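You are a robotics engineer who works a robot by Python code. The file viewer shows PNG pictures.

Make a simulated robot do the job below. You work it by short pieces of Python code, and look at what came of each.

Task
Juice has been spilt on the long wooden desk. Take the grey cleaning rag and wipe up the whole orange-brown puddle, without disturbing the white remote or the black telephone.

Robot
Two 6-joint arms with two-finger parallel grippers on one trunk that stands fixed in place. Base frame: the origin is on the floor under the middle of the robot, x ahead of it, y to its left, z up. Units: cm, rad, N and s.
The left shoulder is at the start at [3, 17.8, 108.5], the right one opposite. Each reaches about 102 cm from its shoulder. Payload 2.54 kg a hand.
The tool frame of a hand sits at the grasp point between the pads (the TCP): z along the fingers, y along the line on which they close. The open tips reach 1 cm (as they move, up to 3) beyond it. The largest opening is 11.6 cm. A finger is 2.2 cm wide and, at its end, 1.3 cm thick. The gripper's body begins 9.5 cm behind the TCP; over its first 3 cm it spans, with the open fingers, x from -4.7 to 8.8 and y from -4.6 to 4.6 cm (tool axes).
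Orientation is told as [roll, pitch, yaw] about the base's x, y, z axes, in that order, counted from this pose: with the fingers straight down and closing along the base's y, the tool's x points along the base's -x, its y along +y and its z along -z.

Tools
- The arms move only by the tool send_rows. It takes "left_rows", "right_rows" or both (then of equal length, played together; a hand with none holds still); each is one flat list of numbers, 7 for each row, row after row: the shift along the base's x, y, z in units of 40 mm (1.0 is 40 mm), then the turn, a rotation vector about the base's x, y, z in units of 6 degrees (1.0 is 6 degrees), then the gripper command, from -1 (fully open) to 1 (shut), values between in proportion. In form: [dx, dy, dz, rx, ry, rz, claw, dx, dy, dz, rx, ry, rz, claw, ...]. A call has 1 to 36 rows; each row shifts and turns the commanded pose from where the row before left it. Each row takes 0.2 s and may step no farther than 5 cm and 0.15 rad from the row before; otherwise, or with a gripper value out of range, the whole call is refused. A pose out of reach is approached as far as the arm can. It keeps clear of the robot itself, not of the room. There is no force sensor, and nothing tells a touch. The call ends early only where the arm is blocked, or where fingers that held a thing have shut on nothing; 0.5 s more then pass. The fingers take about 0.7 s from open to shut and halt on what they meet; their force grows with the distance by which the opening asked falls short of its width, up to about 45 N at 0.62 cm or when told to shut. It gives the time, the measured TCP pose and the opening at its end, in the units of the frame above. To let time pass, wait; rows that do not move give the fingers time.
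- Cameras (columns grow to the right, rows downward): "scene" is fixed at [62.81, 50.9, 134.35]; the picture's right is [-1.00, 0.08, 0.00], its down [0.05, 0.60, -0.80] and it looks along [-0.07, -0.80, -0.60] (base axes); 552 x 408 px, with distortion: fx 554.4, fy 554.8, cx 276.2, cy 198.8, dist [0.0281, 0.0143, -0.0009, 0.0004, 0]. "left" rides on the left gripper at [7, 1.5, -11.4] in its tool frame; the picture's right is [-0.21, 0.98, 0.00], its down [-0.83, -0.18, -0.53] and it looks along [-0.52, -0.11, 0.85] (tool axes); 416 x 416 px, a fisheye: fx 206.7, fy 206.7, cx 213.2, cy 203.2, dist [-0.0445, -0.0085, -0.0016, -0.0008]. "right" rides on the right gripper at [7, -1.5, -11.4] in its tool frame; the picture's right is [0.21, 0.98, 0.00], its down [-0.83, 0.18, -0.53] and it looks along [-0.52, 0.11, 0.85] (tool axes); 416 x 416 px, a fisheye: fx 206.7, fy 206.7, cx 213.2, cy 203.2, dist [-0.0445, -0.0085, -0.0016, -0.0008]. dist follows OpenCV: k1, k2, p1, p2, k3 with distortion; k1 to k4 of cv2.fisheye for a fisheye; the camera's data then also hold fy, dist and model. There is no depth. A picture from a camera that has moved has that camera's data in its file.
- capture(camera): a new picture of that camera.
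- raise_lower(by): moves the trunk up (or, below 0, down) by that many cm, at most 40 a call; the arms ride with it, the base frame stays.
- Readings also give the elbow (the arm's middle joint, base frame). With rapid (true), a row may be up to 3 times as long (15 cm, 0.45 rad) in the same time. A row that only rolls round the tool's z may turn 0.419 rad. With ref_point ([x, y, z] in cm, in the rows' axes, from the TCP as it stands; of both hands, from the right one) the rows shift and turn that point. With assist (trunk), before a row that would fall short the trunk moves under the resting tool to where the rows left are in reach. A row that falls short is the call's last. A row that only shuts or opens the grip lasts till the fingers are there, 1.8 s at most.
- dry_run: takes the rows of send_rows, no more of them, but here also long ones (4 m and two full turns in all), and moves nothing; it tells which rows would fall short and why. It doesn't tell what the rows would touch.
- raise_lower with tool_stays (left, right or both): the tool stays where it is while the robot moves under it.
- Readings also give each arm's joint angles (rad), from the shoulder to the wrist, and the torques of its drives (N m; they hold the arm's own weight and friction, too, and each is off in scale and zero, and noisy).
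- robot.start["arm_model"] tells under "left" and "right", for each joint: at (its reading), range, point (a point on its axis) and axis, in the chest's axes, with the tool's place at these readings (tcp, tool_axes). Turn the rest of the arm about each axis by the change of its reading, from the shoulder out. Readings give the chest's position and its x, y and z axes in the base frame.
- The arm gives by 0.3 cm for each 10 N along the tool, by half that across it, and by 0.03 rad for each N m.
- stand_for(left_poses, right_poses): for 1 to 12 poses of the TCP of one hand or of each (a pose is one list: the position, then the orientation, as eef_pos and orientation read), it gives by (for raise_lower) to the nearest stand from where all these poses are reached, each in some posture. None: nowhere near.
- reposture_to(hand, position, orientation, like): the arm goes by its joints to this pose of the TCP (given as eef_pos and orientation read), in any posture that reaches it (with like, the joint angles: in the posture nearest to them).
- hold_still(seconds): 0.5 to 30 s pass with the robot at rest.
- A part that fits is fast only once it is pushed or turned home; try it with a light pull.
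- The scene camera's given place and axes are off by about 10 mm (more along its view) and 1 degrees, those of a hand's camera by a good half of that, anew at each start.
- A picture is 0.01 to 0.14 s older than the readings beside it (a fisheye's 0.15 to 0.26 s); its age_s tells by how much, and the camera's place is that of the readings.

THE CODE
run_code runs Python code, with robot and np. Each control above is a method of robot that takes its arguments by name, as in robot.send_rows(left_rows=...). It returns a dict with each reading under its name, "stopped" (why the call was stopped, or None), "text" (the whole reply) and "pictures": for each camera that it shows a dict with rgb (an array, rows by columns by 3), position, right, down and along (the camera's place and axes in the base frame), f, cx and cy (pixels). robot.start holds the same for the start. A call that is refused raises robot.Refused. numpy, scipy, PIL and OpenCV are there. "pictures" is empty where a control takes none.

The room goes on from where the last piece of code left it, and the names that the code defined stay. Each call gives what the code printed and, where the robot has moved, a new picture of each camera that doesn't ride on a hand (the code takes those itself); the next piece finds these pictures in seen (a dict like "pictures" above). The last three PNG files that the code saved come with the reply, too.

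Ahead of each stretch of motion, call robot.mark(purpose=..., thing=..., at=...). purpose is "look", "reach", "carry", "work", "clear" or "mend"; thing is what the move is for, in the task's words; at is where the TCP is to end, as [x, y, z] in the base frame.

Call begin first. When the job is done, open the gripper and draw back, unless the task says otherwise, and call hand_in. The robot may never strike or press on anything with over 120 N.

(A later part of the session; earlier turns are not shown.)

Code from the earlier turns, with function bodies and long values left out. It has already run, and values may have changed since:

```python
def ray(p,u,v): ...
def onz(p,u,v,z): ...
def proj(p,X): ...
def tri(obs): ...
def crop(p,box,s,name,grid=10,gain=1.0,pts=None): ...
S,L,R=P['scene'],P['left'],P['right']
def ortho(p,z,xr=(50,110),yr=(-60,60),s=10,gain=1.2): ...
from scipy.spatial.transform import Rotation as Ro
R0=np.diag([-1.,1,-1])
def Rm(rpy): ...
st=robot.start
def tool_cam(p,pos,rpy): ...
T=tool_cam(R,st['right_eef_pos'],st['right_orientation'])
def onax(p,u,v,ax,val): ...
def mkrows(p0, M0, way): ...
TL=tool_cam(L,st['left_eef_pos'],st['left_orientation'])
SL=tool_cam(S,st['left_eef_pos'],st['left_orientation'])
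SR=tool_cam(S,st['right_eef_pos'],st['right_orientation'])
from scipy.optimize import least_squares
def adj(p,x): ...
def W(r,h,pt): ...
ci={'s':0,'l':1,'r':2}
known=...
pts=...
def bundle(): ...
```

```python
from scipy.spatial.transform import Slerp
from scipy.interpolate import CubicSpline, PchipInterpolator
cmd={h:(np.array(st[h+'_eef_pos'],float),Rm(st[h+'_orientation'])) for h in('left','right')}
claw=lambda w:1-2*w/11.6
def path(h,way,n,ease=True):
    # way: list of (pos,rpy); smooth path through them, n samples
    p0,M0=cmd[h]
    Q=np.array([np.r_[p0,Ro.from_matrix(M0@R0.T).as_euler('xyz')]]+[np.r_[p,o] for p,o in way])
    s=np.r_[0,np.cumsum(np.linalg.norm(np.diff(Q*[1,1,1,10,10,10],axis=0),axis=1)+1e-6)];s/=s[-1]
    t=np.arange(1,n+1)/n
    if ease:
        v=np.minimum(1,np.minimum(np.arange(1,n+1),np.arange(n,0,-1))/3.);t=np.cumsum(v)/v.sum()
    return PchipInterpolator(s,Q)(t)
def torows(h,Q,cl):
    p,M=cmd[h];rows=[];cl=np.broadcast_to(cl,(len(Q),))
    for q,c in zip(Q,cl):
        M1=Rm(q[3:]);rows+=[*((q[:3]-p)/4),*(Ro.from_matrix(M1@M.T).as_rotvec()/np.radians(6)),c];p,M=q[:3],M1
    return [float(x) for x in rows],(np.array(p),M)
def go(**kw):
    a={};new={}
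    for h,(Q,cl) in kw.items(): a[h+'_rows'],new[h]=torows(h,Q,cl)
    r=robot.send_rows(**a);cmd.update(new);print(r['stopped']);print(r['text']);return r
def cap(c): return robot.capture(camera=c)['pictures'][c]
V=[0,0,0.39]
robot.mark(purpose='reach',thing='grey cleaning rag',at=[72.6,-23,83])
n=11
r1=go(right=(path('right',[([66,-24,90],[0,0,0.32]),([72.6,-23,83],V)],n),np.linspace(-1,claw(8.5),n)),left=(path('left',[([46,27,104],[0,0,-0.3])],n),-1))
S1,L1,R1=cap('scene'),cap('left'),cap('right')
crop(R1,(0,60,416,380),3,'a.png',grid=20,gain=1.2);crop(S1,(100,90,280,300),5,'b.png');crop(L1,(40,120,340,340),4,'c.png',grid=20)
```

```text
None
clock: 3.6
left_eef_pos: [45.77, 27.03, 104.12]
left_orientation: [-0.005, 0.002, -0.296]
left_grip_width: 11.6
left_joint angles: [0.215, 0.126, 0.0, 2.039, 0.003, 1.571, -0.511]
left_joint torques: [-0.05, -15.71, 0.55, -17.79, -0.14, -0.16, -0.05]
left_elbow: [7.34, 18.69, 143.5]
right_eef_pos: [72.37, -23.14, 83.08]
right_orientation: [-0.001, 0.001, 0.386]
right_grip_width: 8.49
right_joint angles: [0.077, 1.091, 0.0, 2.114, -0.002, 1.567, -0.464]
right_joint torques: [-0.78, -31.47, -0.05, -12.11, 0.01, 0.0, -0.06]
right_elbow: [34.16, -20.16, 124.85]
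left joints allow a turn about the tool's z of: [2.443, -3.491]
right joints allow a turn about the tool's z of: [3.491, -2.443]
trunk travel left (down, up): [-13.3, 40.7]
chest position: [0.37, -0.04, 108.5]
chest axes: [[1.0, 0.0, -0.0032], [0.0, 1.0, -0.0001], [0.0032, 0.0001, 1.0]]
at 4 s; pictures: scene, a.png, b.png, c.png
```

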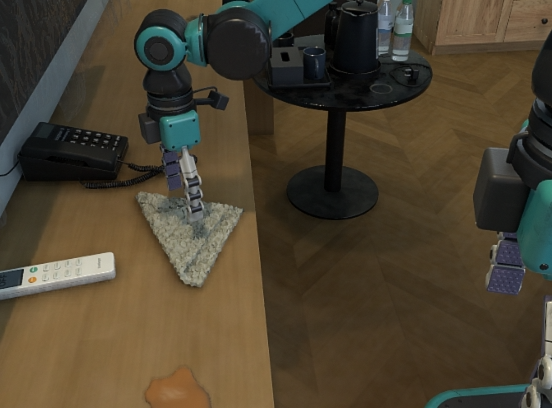

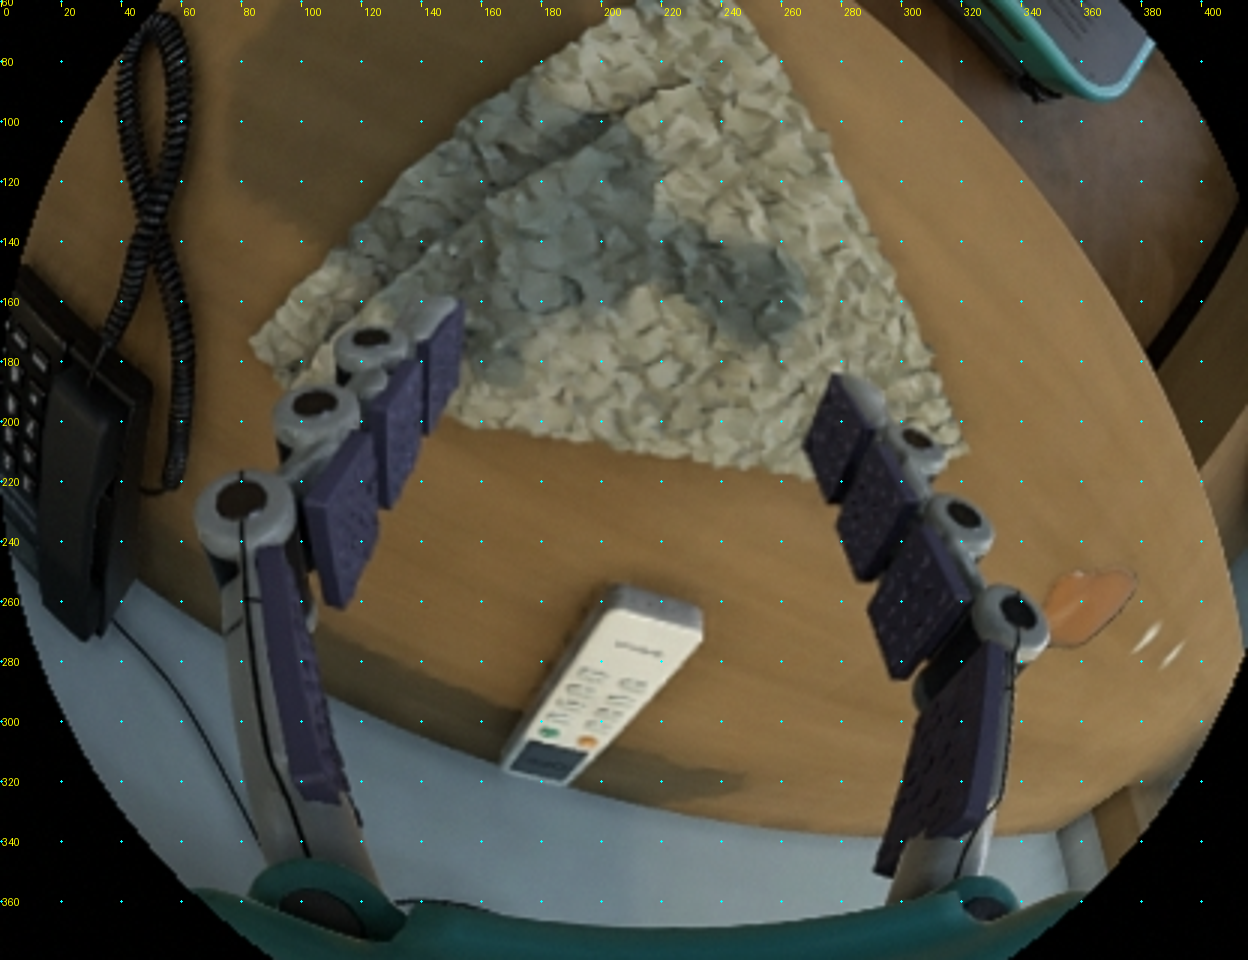

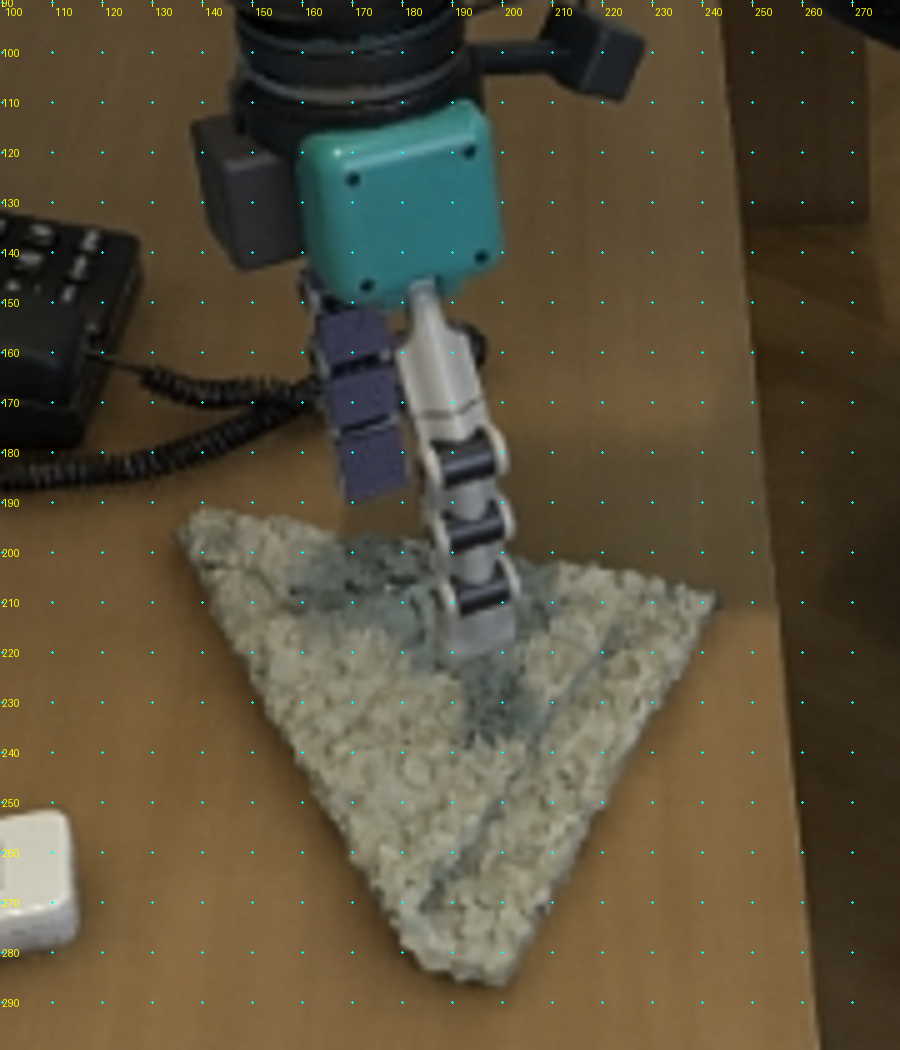

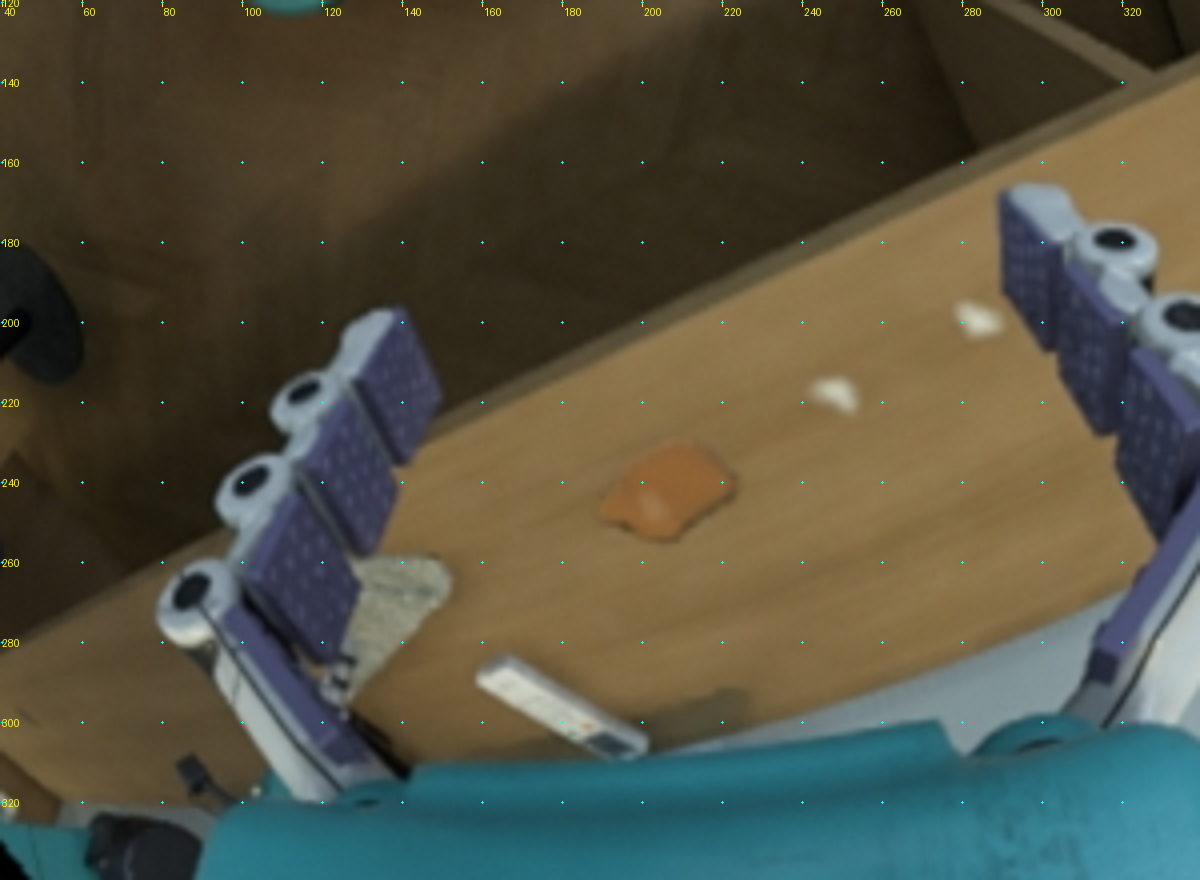

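```python
pts['left']+=[('r',R1,(322.5,210))];pts['right']+=[('r',R1,(82.5,174))]
pts['green']+=[('r',R1,(182.5,303.7))];pts['orange']+=[('r',R1,(195,306.5)),('l',L1,(186.5,301))]
pts['ptip']+=[('l',L1,(189,247))];pts['plobe']+=[('l',L1,(206,254.5))]
pts['w1']=[('l',L,(259,209)),('l',L1,(248.5,217.5)),('r',R1,(382,272))]
pts['w2']=[('r',R,(369,257.5)),('l',L1,(284,199.5)),('r',R1,(390,278))]
C=bundle()
Ra=adj(R1,C[2]);T1=tool_cam(Ra,r1['right_eef_pos'],r1['right_orientation'])
for u,v,y,x in[(154,160,-4.25,1.1),(153,188,-4.25,-1.1),(277.5,184.5,4.25,1.1),(267.5,207,4.25,-1.1)]:
    print(onax(T1,u,v,1,y),onax(T1,u,v,0,x))
SR=tool_cam(adj(S1,C[0]),r1['right_eef_pos'],r1['right_orientation'])
for u,v,y in[(169,190,-4.25),(181,187,-4.25),(190.5,221.5,5.55),(202.5,218.5,5.55)]: print('sceneR',onax(SR,u,v,1,y))
T0=tool_cam(adj(R,C[2]),st['right_eef_pos'],st['right_orientation'])
for u,v in [(37.5,238),(366.5,282),(106,365),(321,365)]: print(onax(T0,u,v,0,1.25))
for u,v in [(79.5,226),(338.5,263)]: print(onax(T1,u,v,0,1.25))
ortho(Ra,75.3,xr=(55,95),yr=(-45,0),s=20).save('a.png')
ortho(adj(L1,C[1]),74.9,xr=(55,95),yr=(-20,40),s=18).save('b.png')
ortho(adj(S1,C[0]),74.9,xr=(55,95),yr=(-40,20),s=18).save('c.png')
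```

```text
[[-8.610e-01 -5.400e-01  7.650e-01  8.000e-03 -2.000e-03  1.400e-02]
 [-3.200e-02  4.300e-02 -1.191e+00 -3.000e-03  5.000e-03 -4.000e-03]
 [ 3.200e-02 -5.900e-02  1.447e+00 -1.600e-02  1.000e-03 -0.000e+00]] cost 11.144865175855251
near [ 63.12 -27.43  75.31] [0.2  0.23 0.3 ]
left [70.22 -9.12 75.52] [0.14 0.19 0.21]
right [ 81.93 -34.43  75.54] [0.27 0.23 0.35]
green [ 94.93 -13.78  76.94] [0.29 0.19 0.28]
orange [ 94.53 -11.63  76.88] [0.28 0.2  0.28]
ptip [72.09  4.35 74.82] [0.24 0.32 0.47]
plobe [76.73  7.59 74.63] [0.28 0.31 0.49]
w1 [70.34 23.44 74.95] [0.26 0.25 0.36]
w2 [69.64 33.62 74.91] [0.32 0.32 0.43]
[ 0.77 -4.25  1.89] [ 1.1  -4.08  1.15]
[-1.63 -4.25  2.39] [-1.1  -4.06  1.52]
[0.76 4.25 2.04] [1.1  3.88 1.26]
[-1.25  4.25  2.14] [-1.1   4.13  1.89]
sceneR [-1.43 -4.25  2.08]
sceneR [ 0.65 -4.25  2.17]
sceneR [-1.23  5.55  1.91]
sceneR [0.72 5.55 2.05]
[ 1.25 -7.03 -6.5 ]
[ 1.25  7.09 -6.39]
[ 1.25 -2.96 -9.74]
[ 1.25  2.87 -9.64]
[ 1.25 -5.23 -5.68]
[ 1.25  5.13 -5.51]
at 4 s; pictures: a.png, b.png, c.png
```

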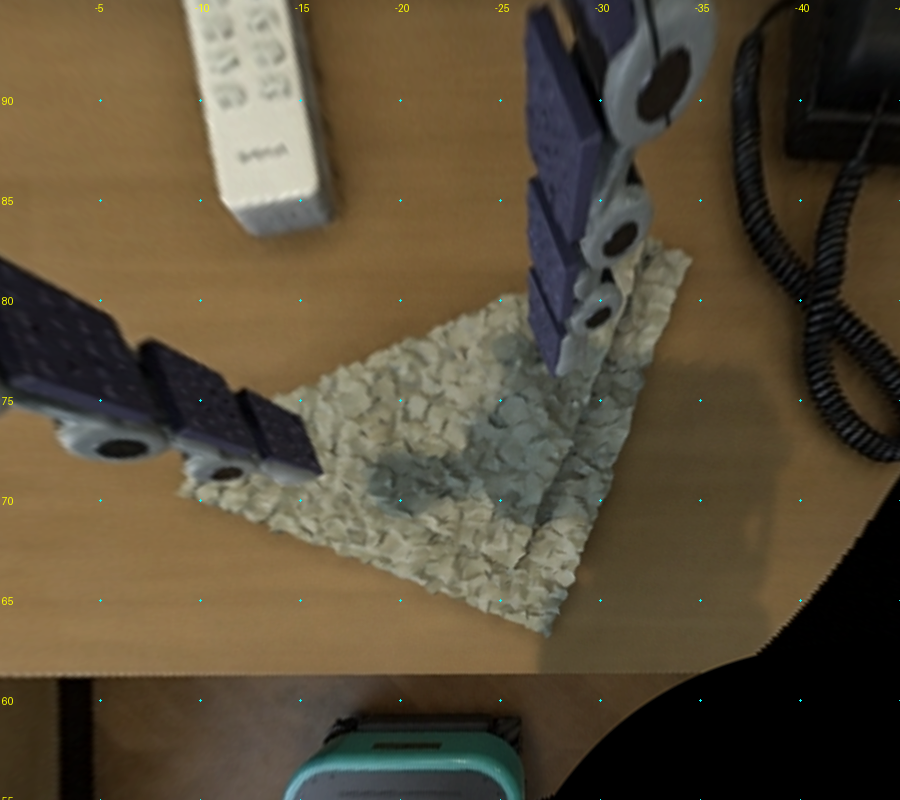

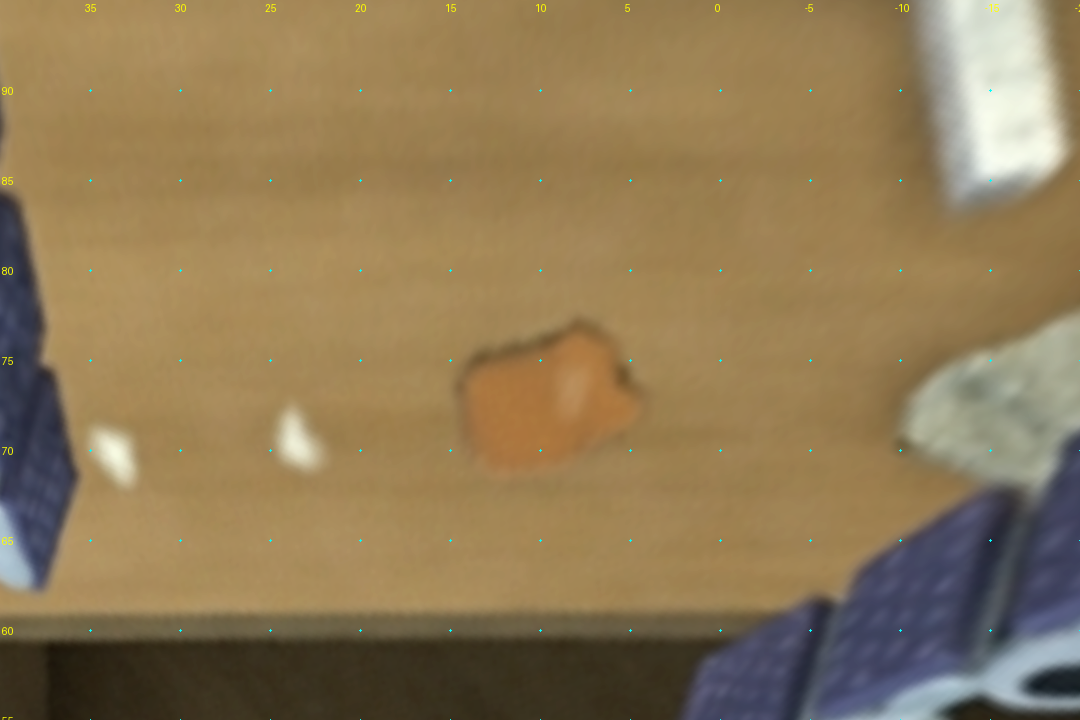

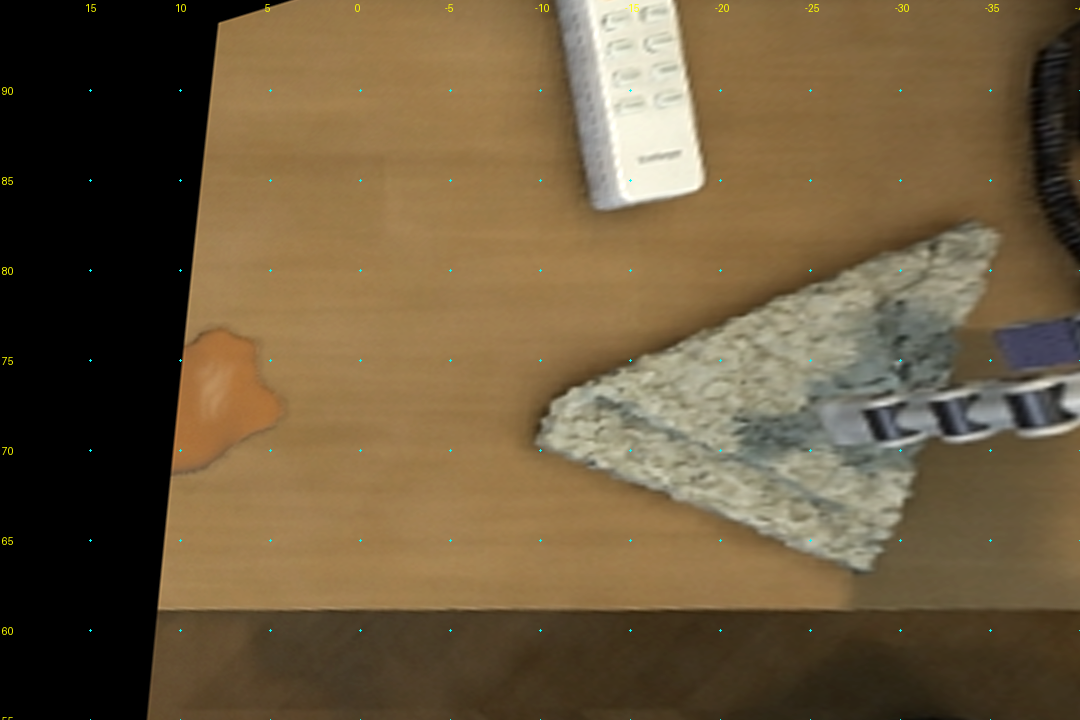

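```python
def torq(h='right',n=8):
    return np.mean([robot.capture(camera='scene')[h+'_joint torques'] for _ in range(n)],0).round(2)
try: print('free',torq())
except Exception as e: print(repr(e))
robot.mark(purpose='reach',thing='grey cleaning rag',at=[74.0,-22.6,77.3])
r2=go(right=(path('right',[([73.9,-22.6,79.5],V),([74.0,-22.6,77.3],V)],6),claw(8.5)))
S2,R2=cap('scene'),cap('right')
crop(R2,(0,0,416,380),3,'a.png',grid=20,gain=1.2);crop(S2,(100,120,280,300),5,'b.png')
```

```text
KeyError('right_joint torques')
None
clock: 5.2
left_eef_pos: [45.85, 27.09, 104.05]
left_orientation: [-0.005, 0.0, -0.296]
left_grip_width: 11.6
left_joint angles: [0.215, 0.127, 0.0, 2.039, 0.003, 1.571, -0.511]
left_joint torques: [-0.32, -15.06, 0.6, -17.46, -0.17, -0.04, 0.01]
left_elbow: [7.31, 18.58, 143.69]
right_eef_pos: [73.79, -22.68, 77.71]
right_orientation: [-0.003, -0.001, 0.386]
right_grip_width: 8.55
right_joint angles: [0.068, 1.23, 0.0, 2.145, -0.002, 1.567, -0.457]
right_joint torques: [-0.96, -27.91, 0.0, -8.65, -0.05, 0.19, -0.06]
right_elbow: [36.14, -20.18, 120.25]
right joints allow a turn about the tool's z of: [3.316, -2.443]
trunk travel left (down, up): [-13.3, 40.7]
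chest position: [0.11, 0.11, 108.33]
chest axes: [[1.0, 0.0, -0.0022], [0.0, 1.0, -0.0005], [0.0022, 0.0005, 1.0]]
at 5 s; pictures: scene, a.png, b.png
```

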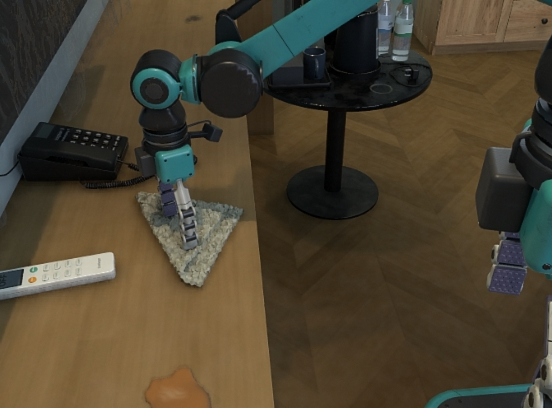

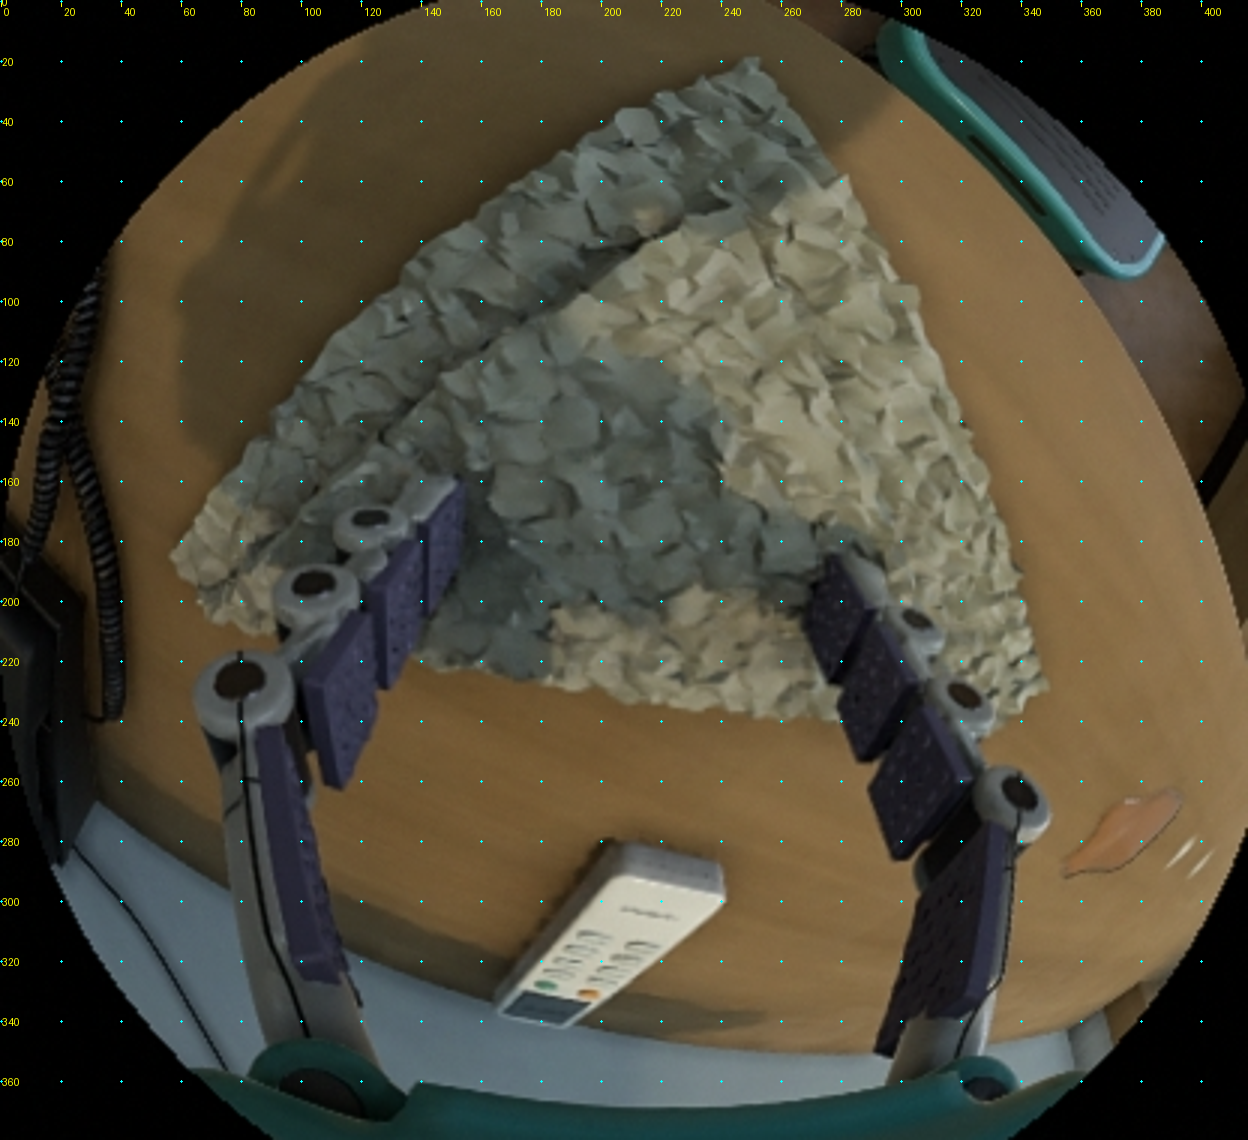

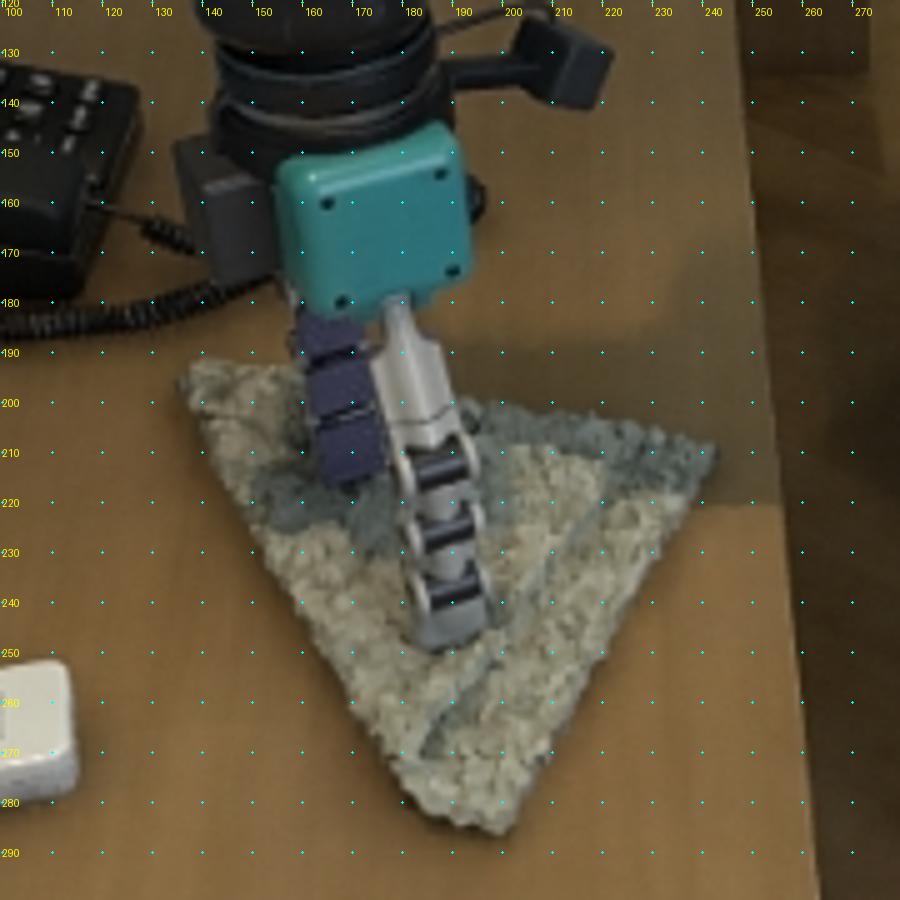

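```python
robot.mark(purpose='reach',thing='grey cleaning rag',at=[74.0,-22.6,77.8])
Q=np.array([[74,-22.6,77.3+dz,*V] for dz in(.15,.3,.42,.5,.5,.5,.5)])
r3=go(right=(Q,[claw(w) for w in(7.2,5.8,4.4,3,1.5,0,0)]))
S3,R3=cap('scene'),cap('right')
crop(R3,(0,0,416,380),3,'a.png',grid=20,gain=1.2);crop(S3,(100,120,280,300),5,'b.png')
```

```text
None
clock: 8.1
left_eef_pos: [45.89, 27.08, 104.05]
left_orientation: [-0.005, 0.002, -0.296]
left_grip_width: 11.6
left_joint angles: [0.215, 0.127, 0.0, 2.039, 0.003, 1.573, -0.511]
left_joint torques: [-0.49, -15.3, 0.43, -17.61, -0.21, -0.1, -0.07]
left_elbow: [7.31, 18.58, 143.69]
right_eef_pos: [73.88, -22.53, 78.48]
right_orientation: [-0.004, 0.002, 0.388]
right_grip_width: 0.88
right_joint angles: [0.068, 1.222, 0.0, 2.135, -0.003, 1.571, -0.457]
right_joint torques: [-1.02, -28.35, -0.23, -7.72, 0.05, 0.25, -0.08]
right_elbow: [36.16, -20.2, 120.47]
right joints allow a turn about the tool's z of: [3.316, -2.443]
trunk travel left (down, up): [-13.3, 40.7]
chest position: [0.11, 0.1, 108.32]
chest axes: [[1.0, 0.0, -0.0022], [0.0, 1.0, -0.0004], [0.0022, 0.0004, 1.0]]
at 8 s; pictures: scene, a.png, b.png
```

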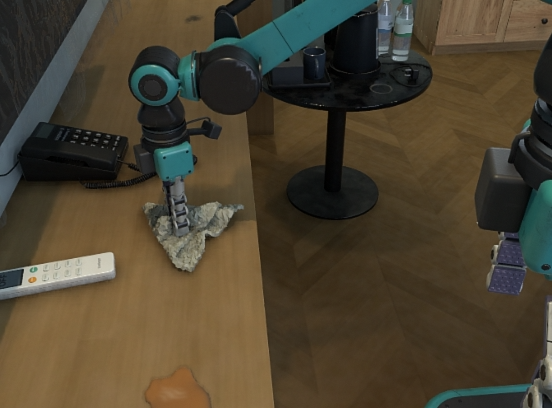

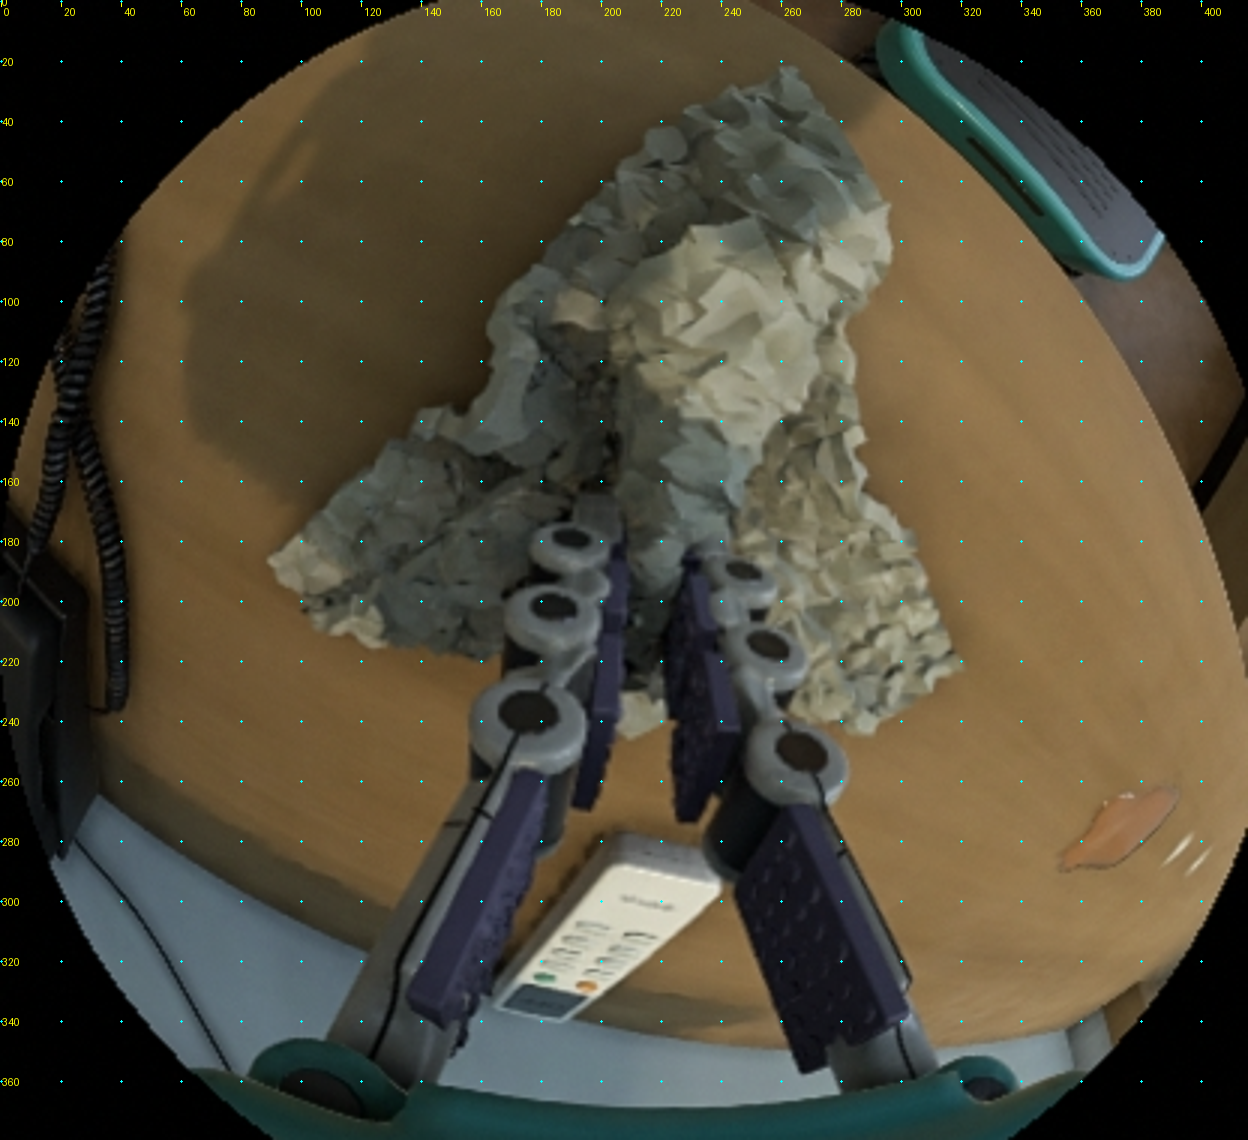

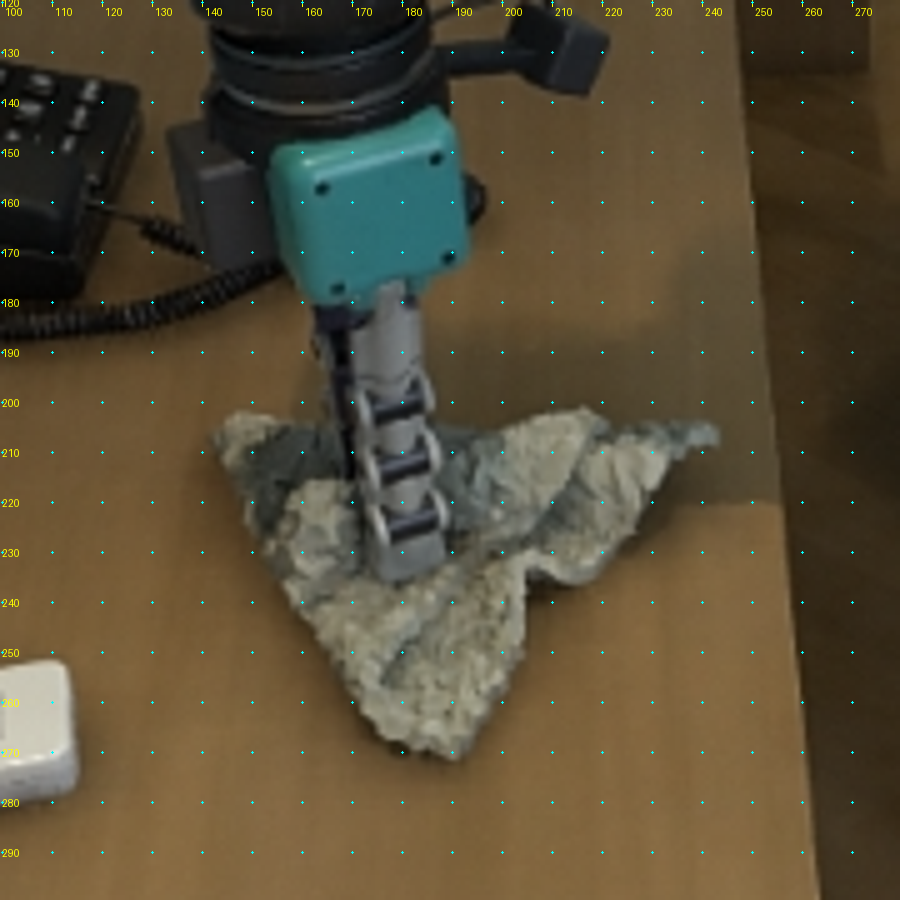

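```python
O=[0,-0.22,0.39]
robot.mark(purpose='carry',thing='grey cleaning rag',at=[72.5,0,78.25])
r4=go(right=(path('right',[([73.6,-21,80],[0,-0.02,0.39]),([72.6,-12,80.3],[0,-0.12,0.39]),([72.5,-3.5,79.8],O),([72.5,0,78.25],O)],14),1))
def look(tag=''):
    s,l,r=cap('scene'),cap('left'),cap('right')
    crop(r,(0,0,416,380),3,'a.png',grid=20,gain=1.2);crop(s,(80,230,290,408),5,'b.png')
    ortho(adj(l,C[1]),74.9,xr=(55,95),yr=(-20,40),s=18).save('c.png')
    return s,l,r
S4,L4,R4=look()
```

```text
None
clock: 11.4
left_eef_pos: [45.89, 27.09, 104.04]
left_orientation: [-0.005, 0.002, -0.296]
left_grip_width: 11.6
left_joint angles: [0.215, 0.127, 0.0, 2.039, 0.003, 1.571, -0.511]
left_joint torques: [-0.24, -14.88, 0.27, -17.44, -0.18, -0.04, -0.03]
left_elbow: [7.31, 18.58, 143.69]
right_eef_pos: [72.33, -0.11, 78.75]
right_orientation: [0.0, -0.216, 0.393]
right_grip_width: 0.88
right_joint angles: [-0.237, 1.105, 0.0, 2.293, 0.033, 1.354, -0.159]
right_joint torques: [-2.25, -27.46, -0.17, -9.72, 0.68, -0.08, 0.01]
right_elbow: [33.62, -10.41, 124.44]
right joints allow a turn about the tool's z of: [3.142, -2.793]
trunk travel left (down, up): [-13.3, 40.7]
chest position: [0.13, 0.11, 108.32]
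chest axes: [[1.0, -0.0001, -0.0025], [0.0001, 1.0, -0.0005], [0.0025, 0.0005, 1.0]]
at 11 s; pictures: scene, a.png, b.png, c.png
```

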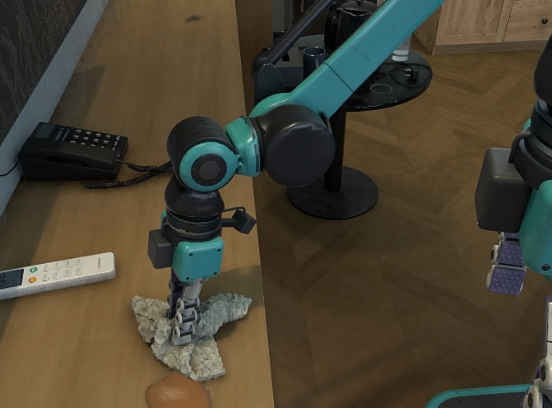

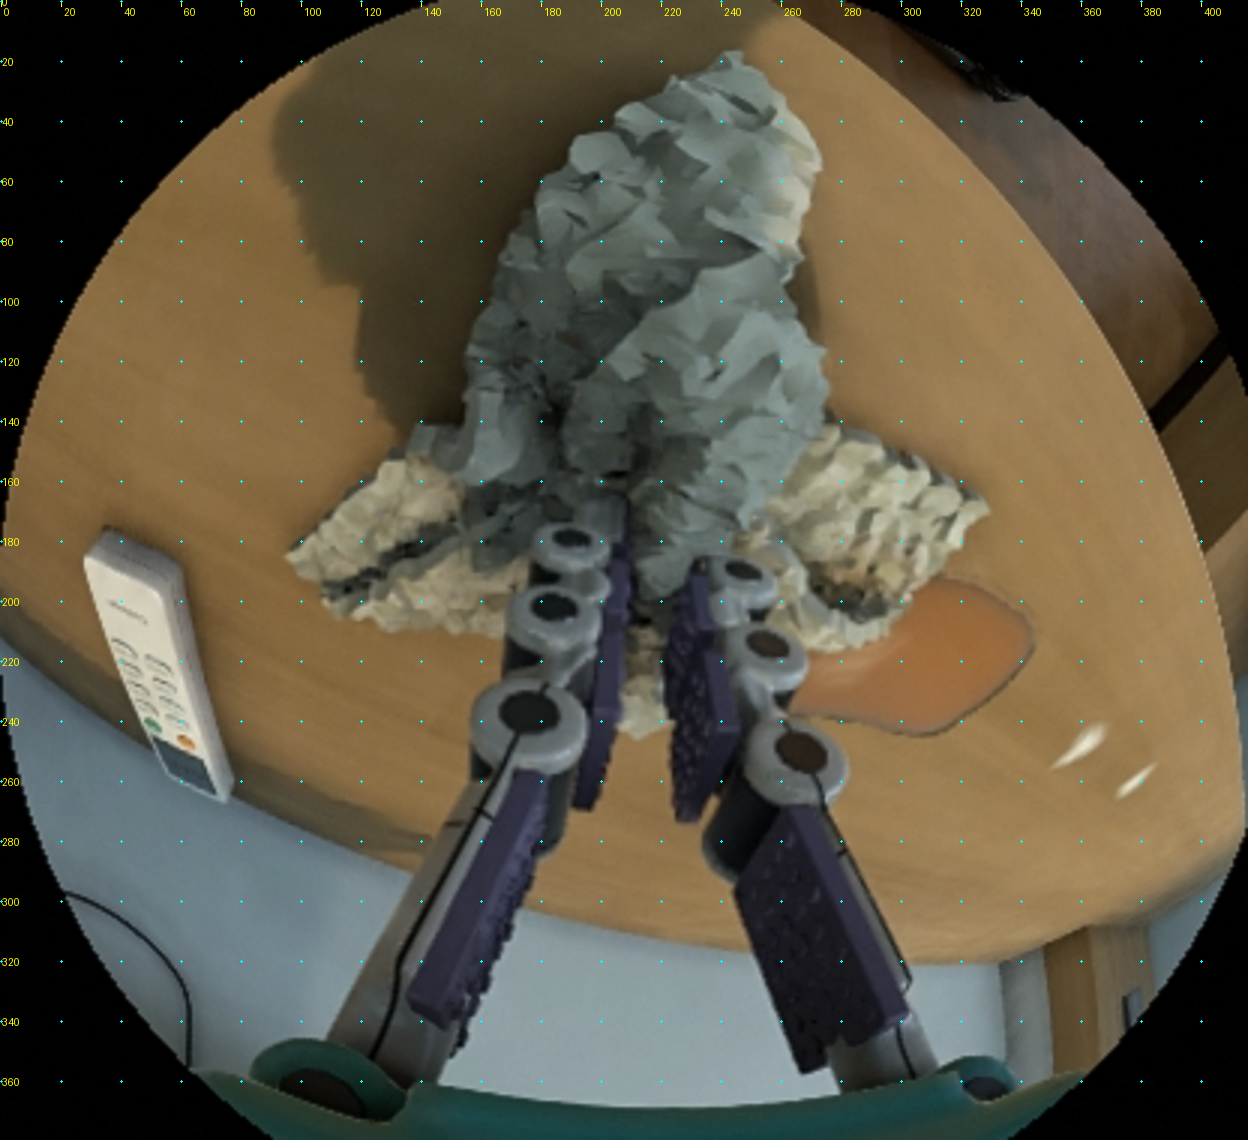

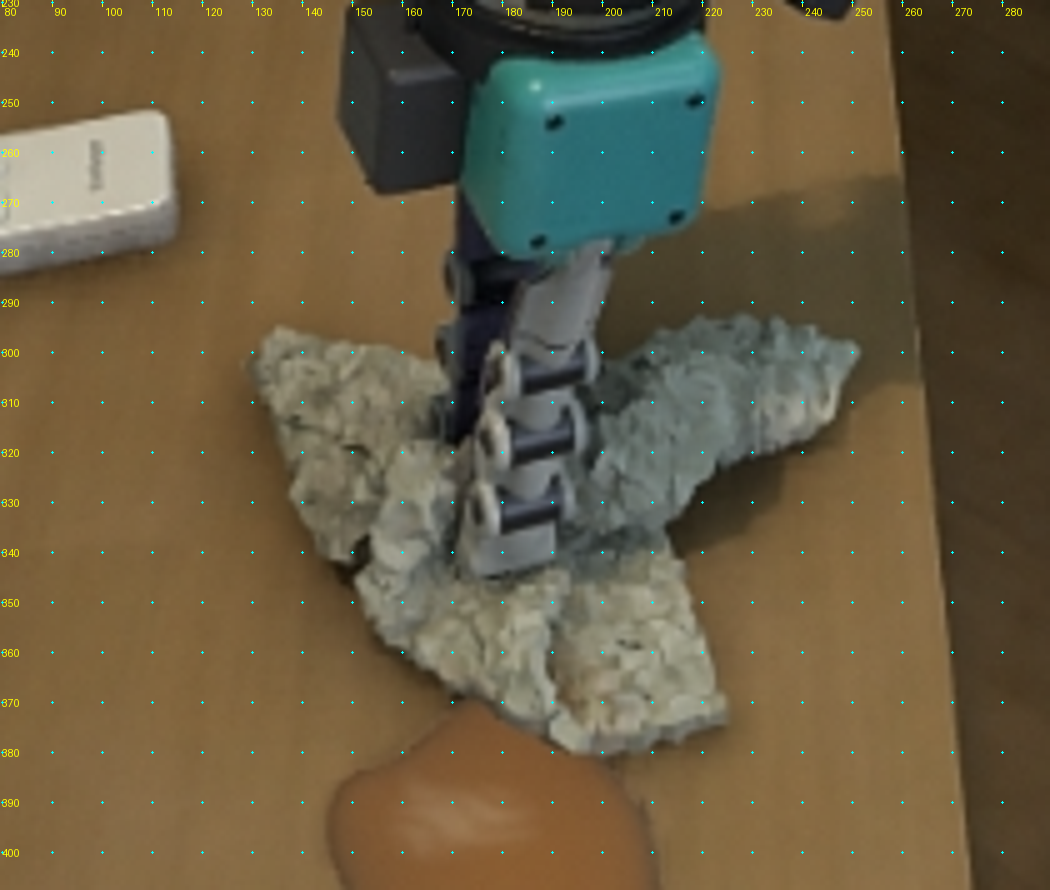

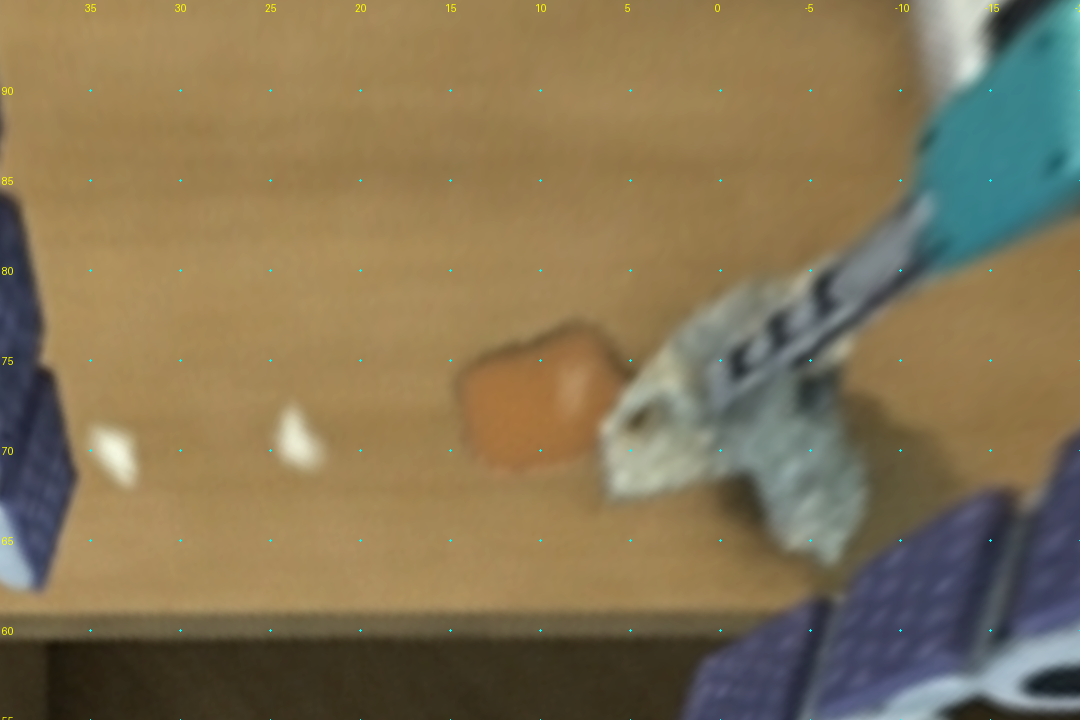

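```python
robot.mark(purpose='work',thing='orange-brown puddle',at=[73,14,78.3])
r5=go(right=(path('right',[([73.4,5,78.3],O),([73.4,10,78.3],O),([73,14,78.3],O)],22),1))
S5,L5,R5=look()
```

```text
None
clock: 16.1
left_eef_pos: [45.91, 27.09, 104.18]
left_orientation: [-0.005, 0.002, -0.296]
left_grip_width: 11.6
left_joint angles: [0.215, 0.127, 0.0, 2.039, 0.003, 1.573, -0.511]
left_joint torques: [0.02, -15.06, 0.25, -17.78, -0.13, -0.05, -0.01]
left_elbow: [7.31, 18.58, 143.69]
right_eef_pos: [72.73, 13.74, 78.74]
right_orientation: [-0.009, -0.22, 0.394]
right_grip_width: 0.88
right_joint angles: [-0.431, 1.236, 0.0, 2.129, -0.017, 1.349, 0.04]
right_joint torques: [-2.71, -30.13, -0.15, -11.27, 0.83, -0.37, 0.03]
right_elbow: [33.41, -3.88, 120.22]
right joints allow a turn about the tool's z of: [2.967, -2.967]
trunk travel left (down, up): [-13.3, 40.7]
chest position: [0.16, 0.15, 108.31]
chest axes: [[1.0, 0.0, -0.0027], [0.0, 1.0, -0.0008], [0.0027, 0.0008, 1.0]]
at 16 s; pictures: scene, a.png, b.png, c.png
```

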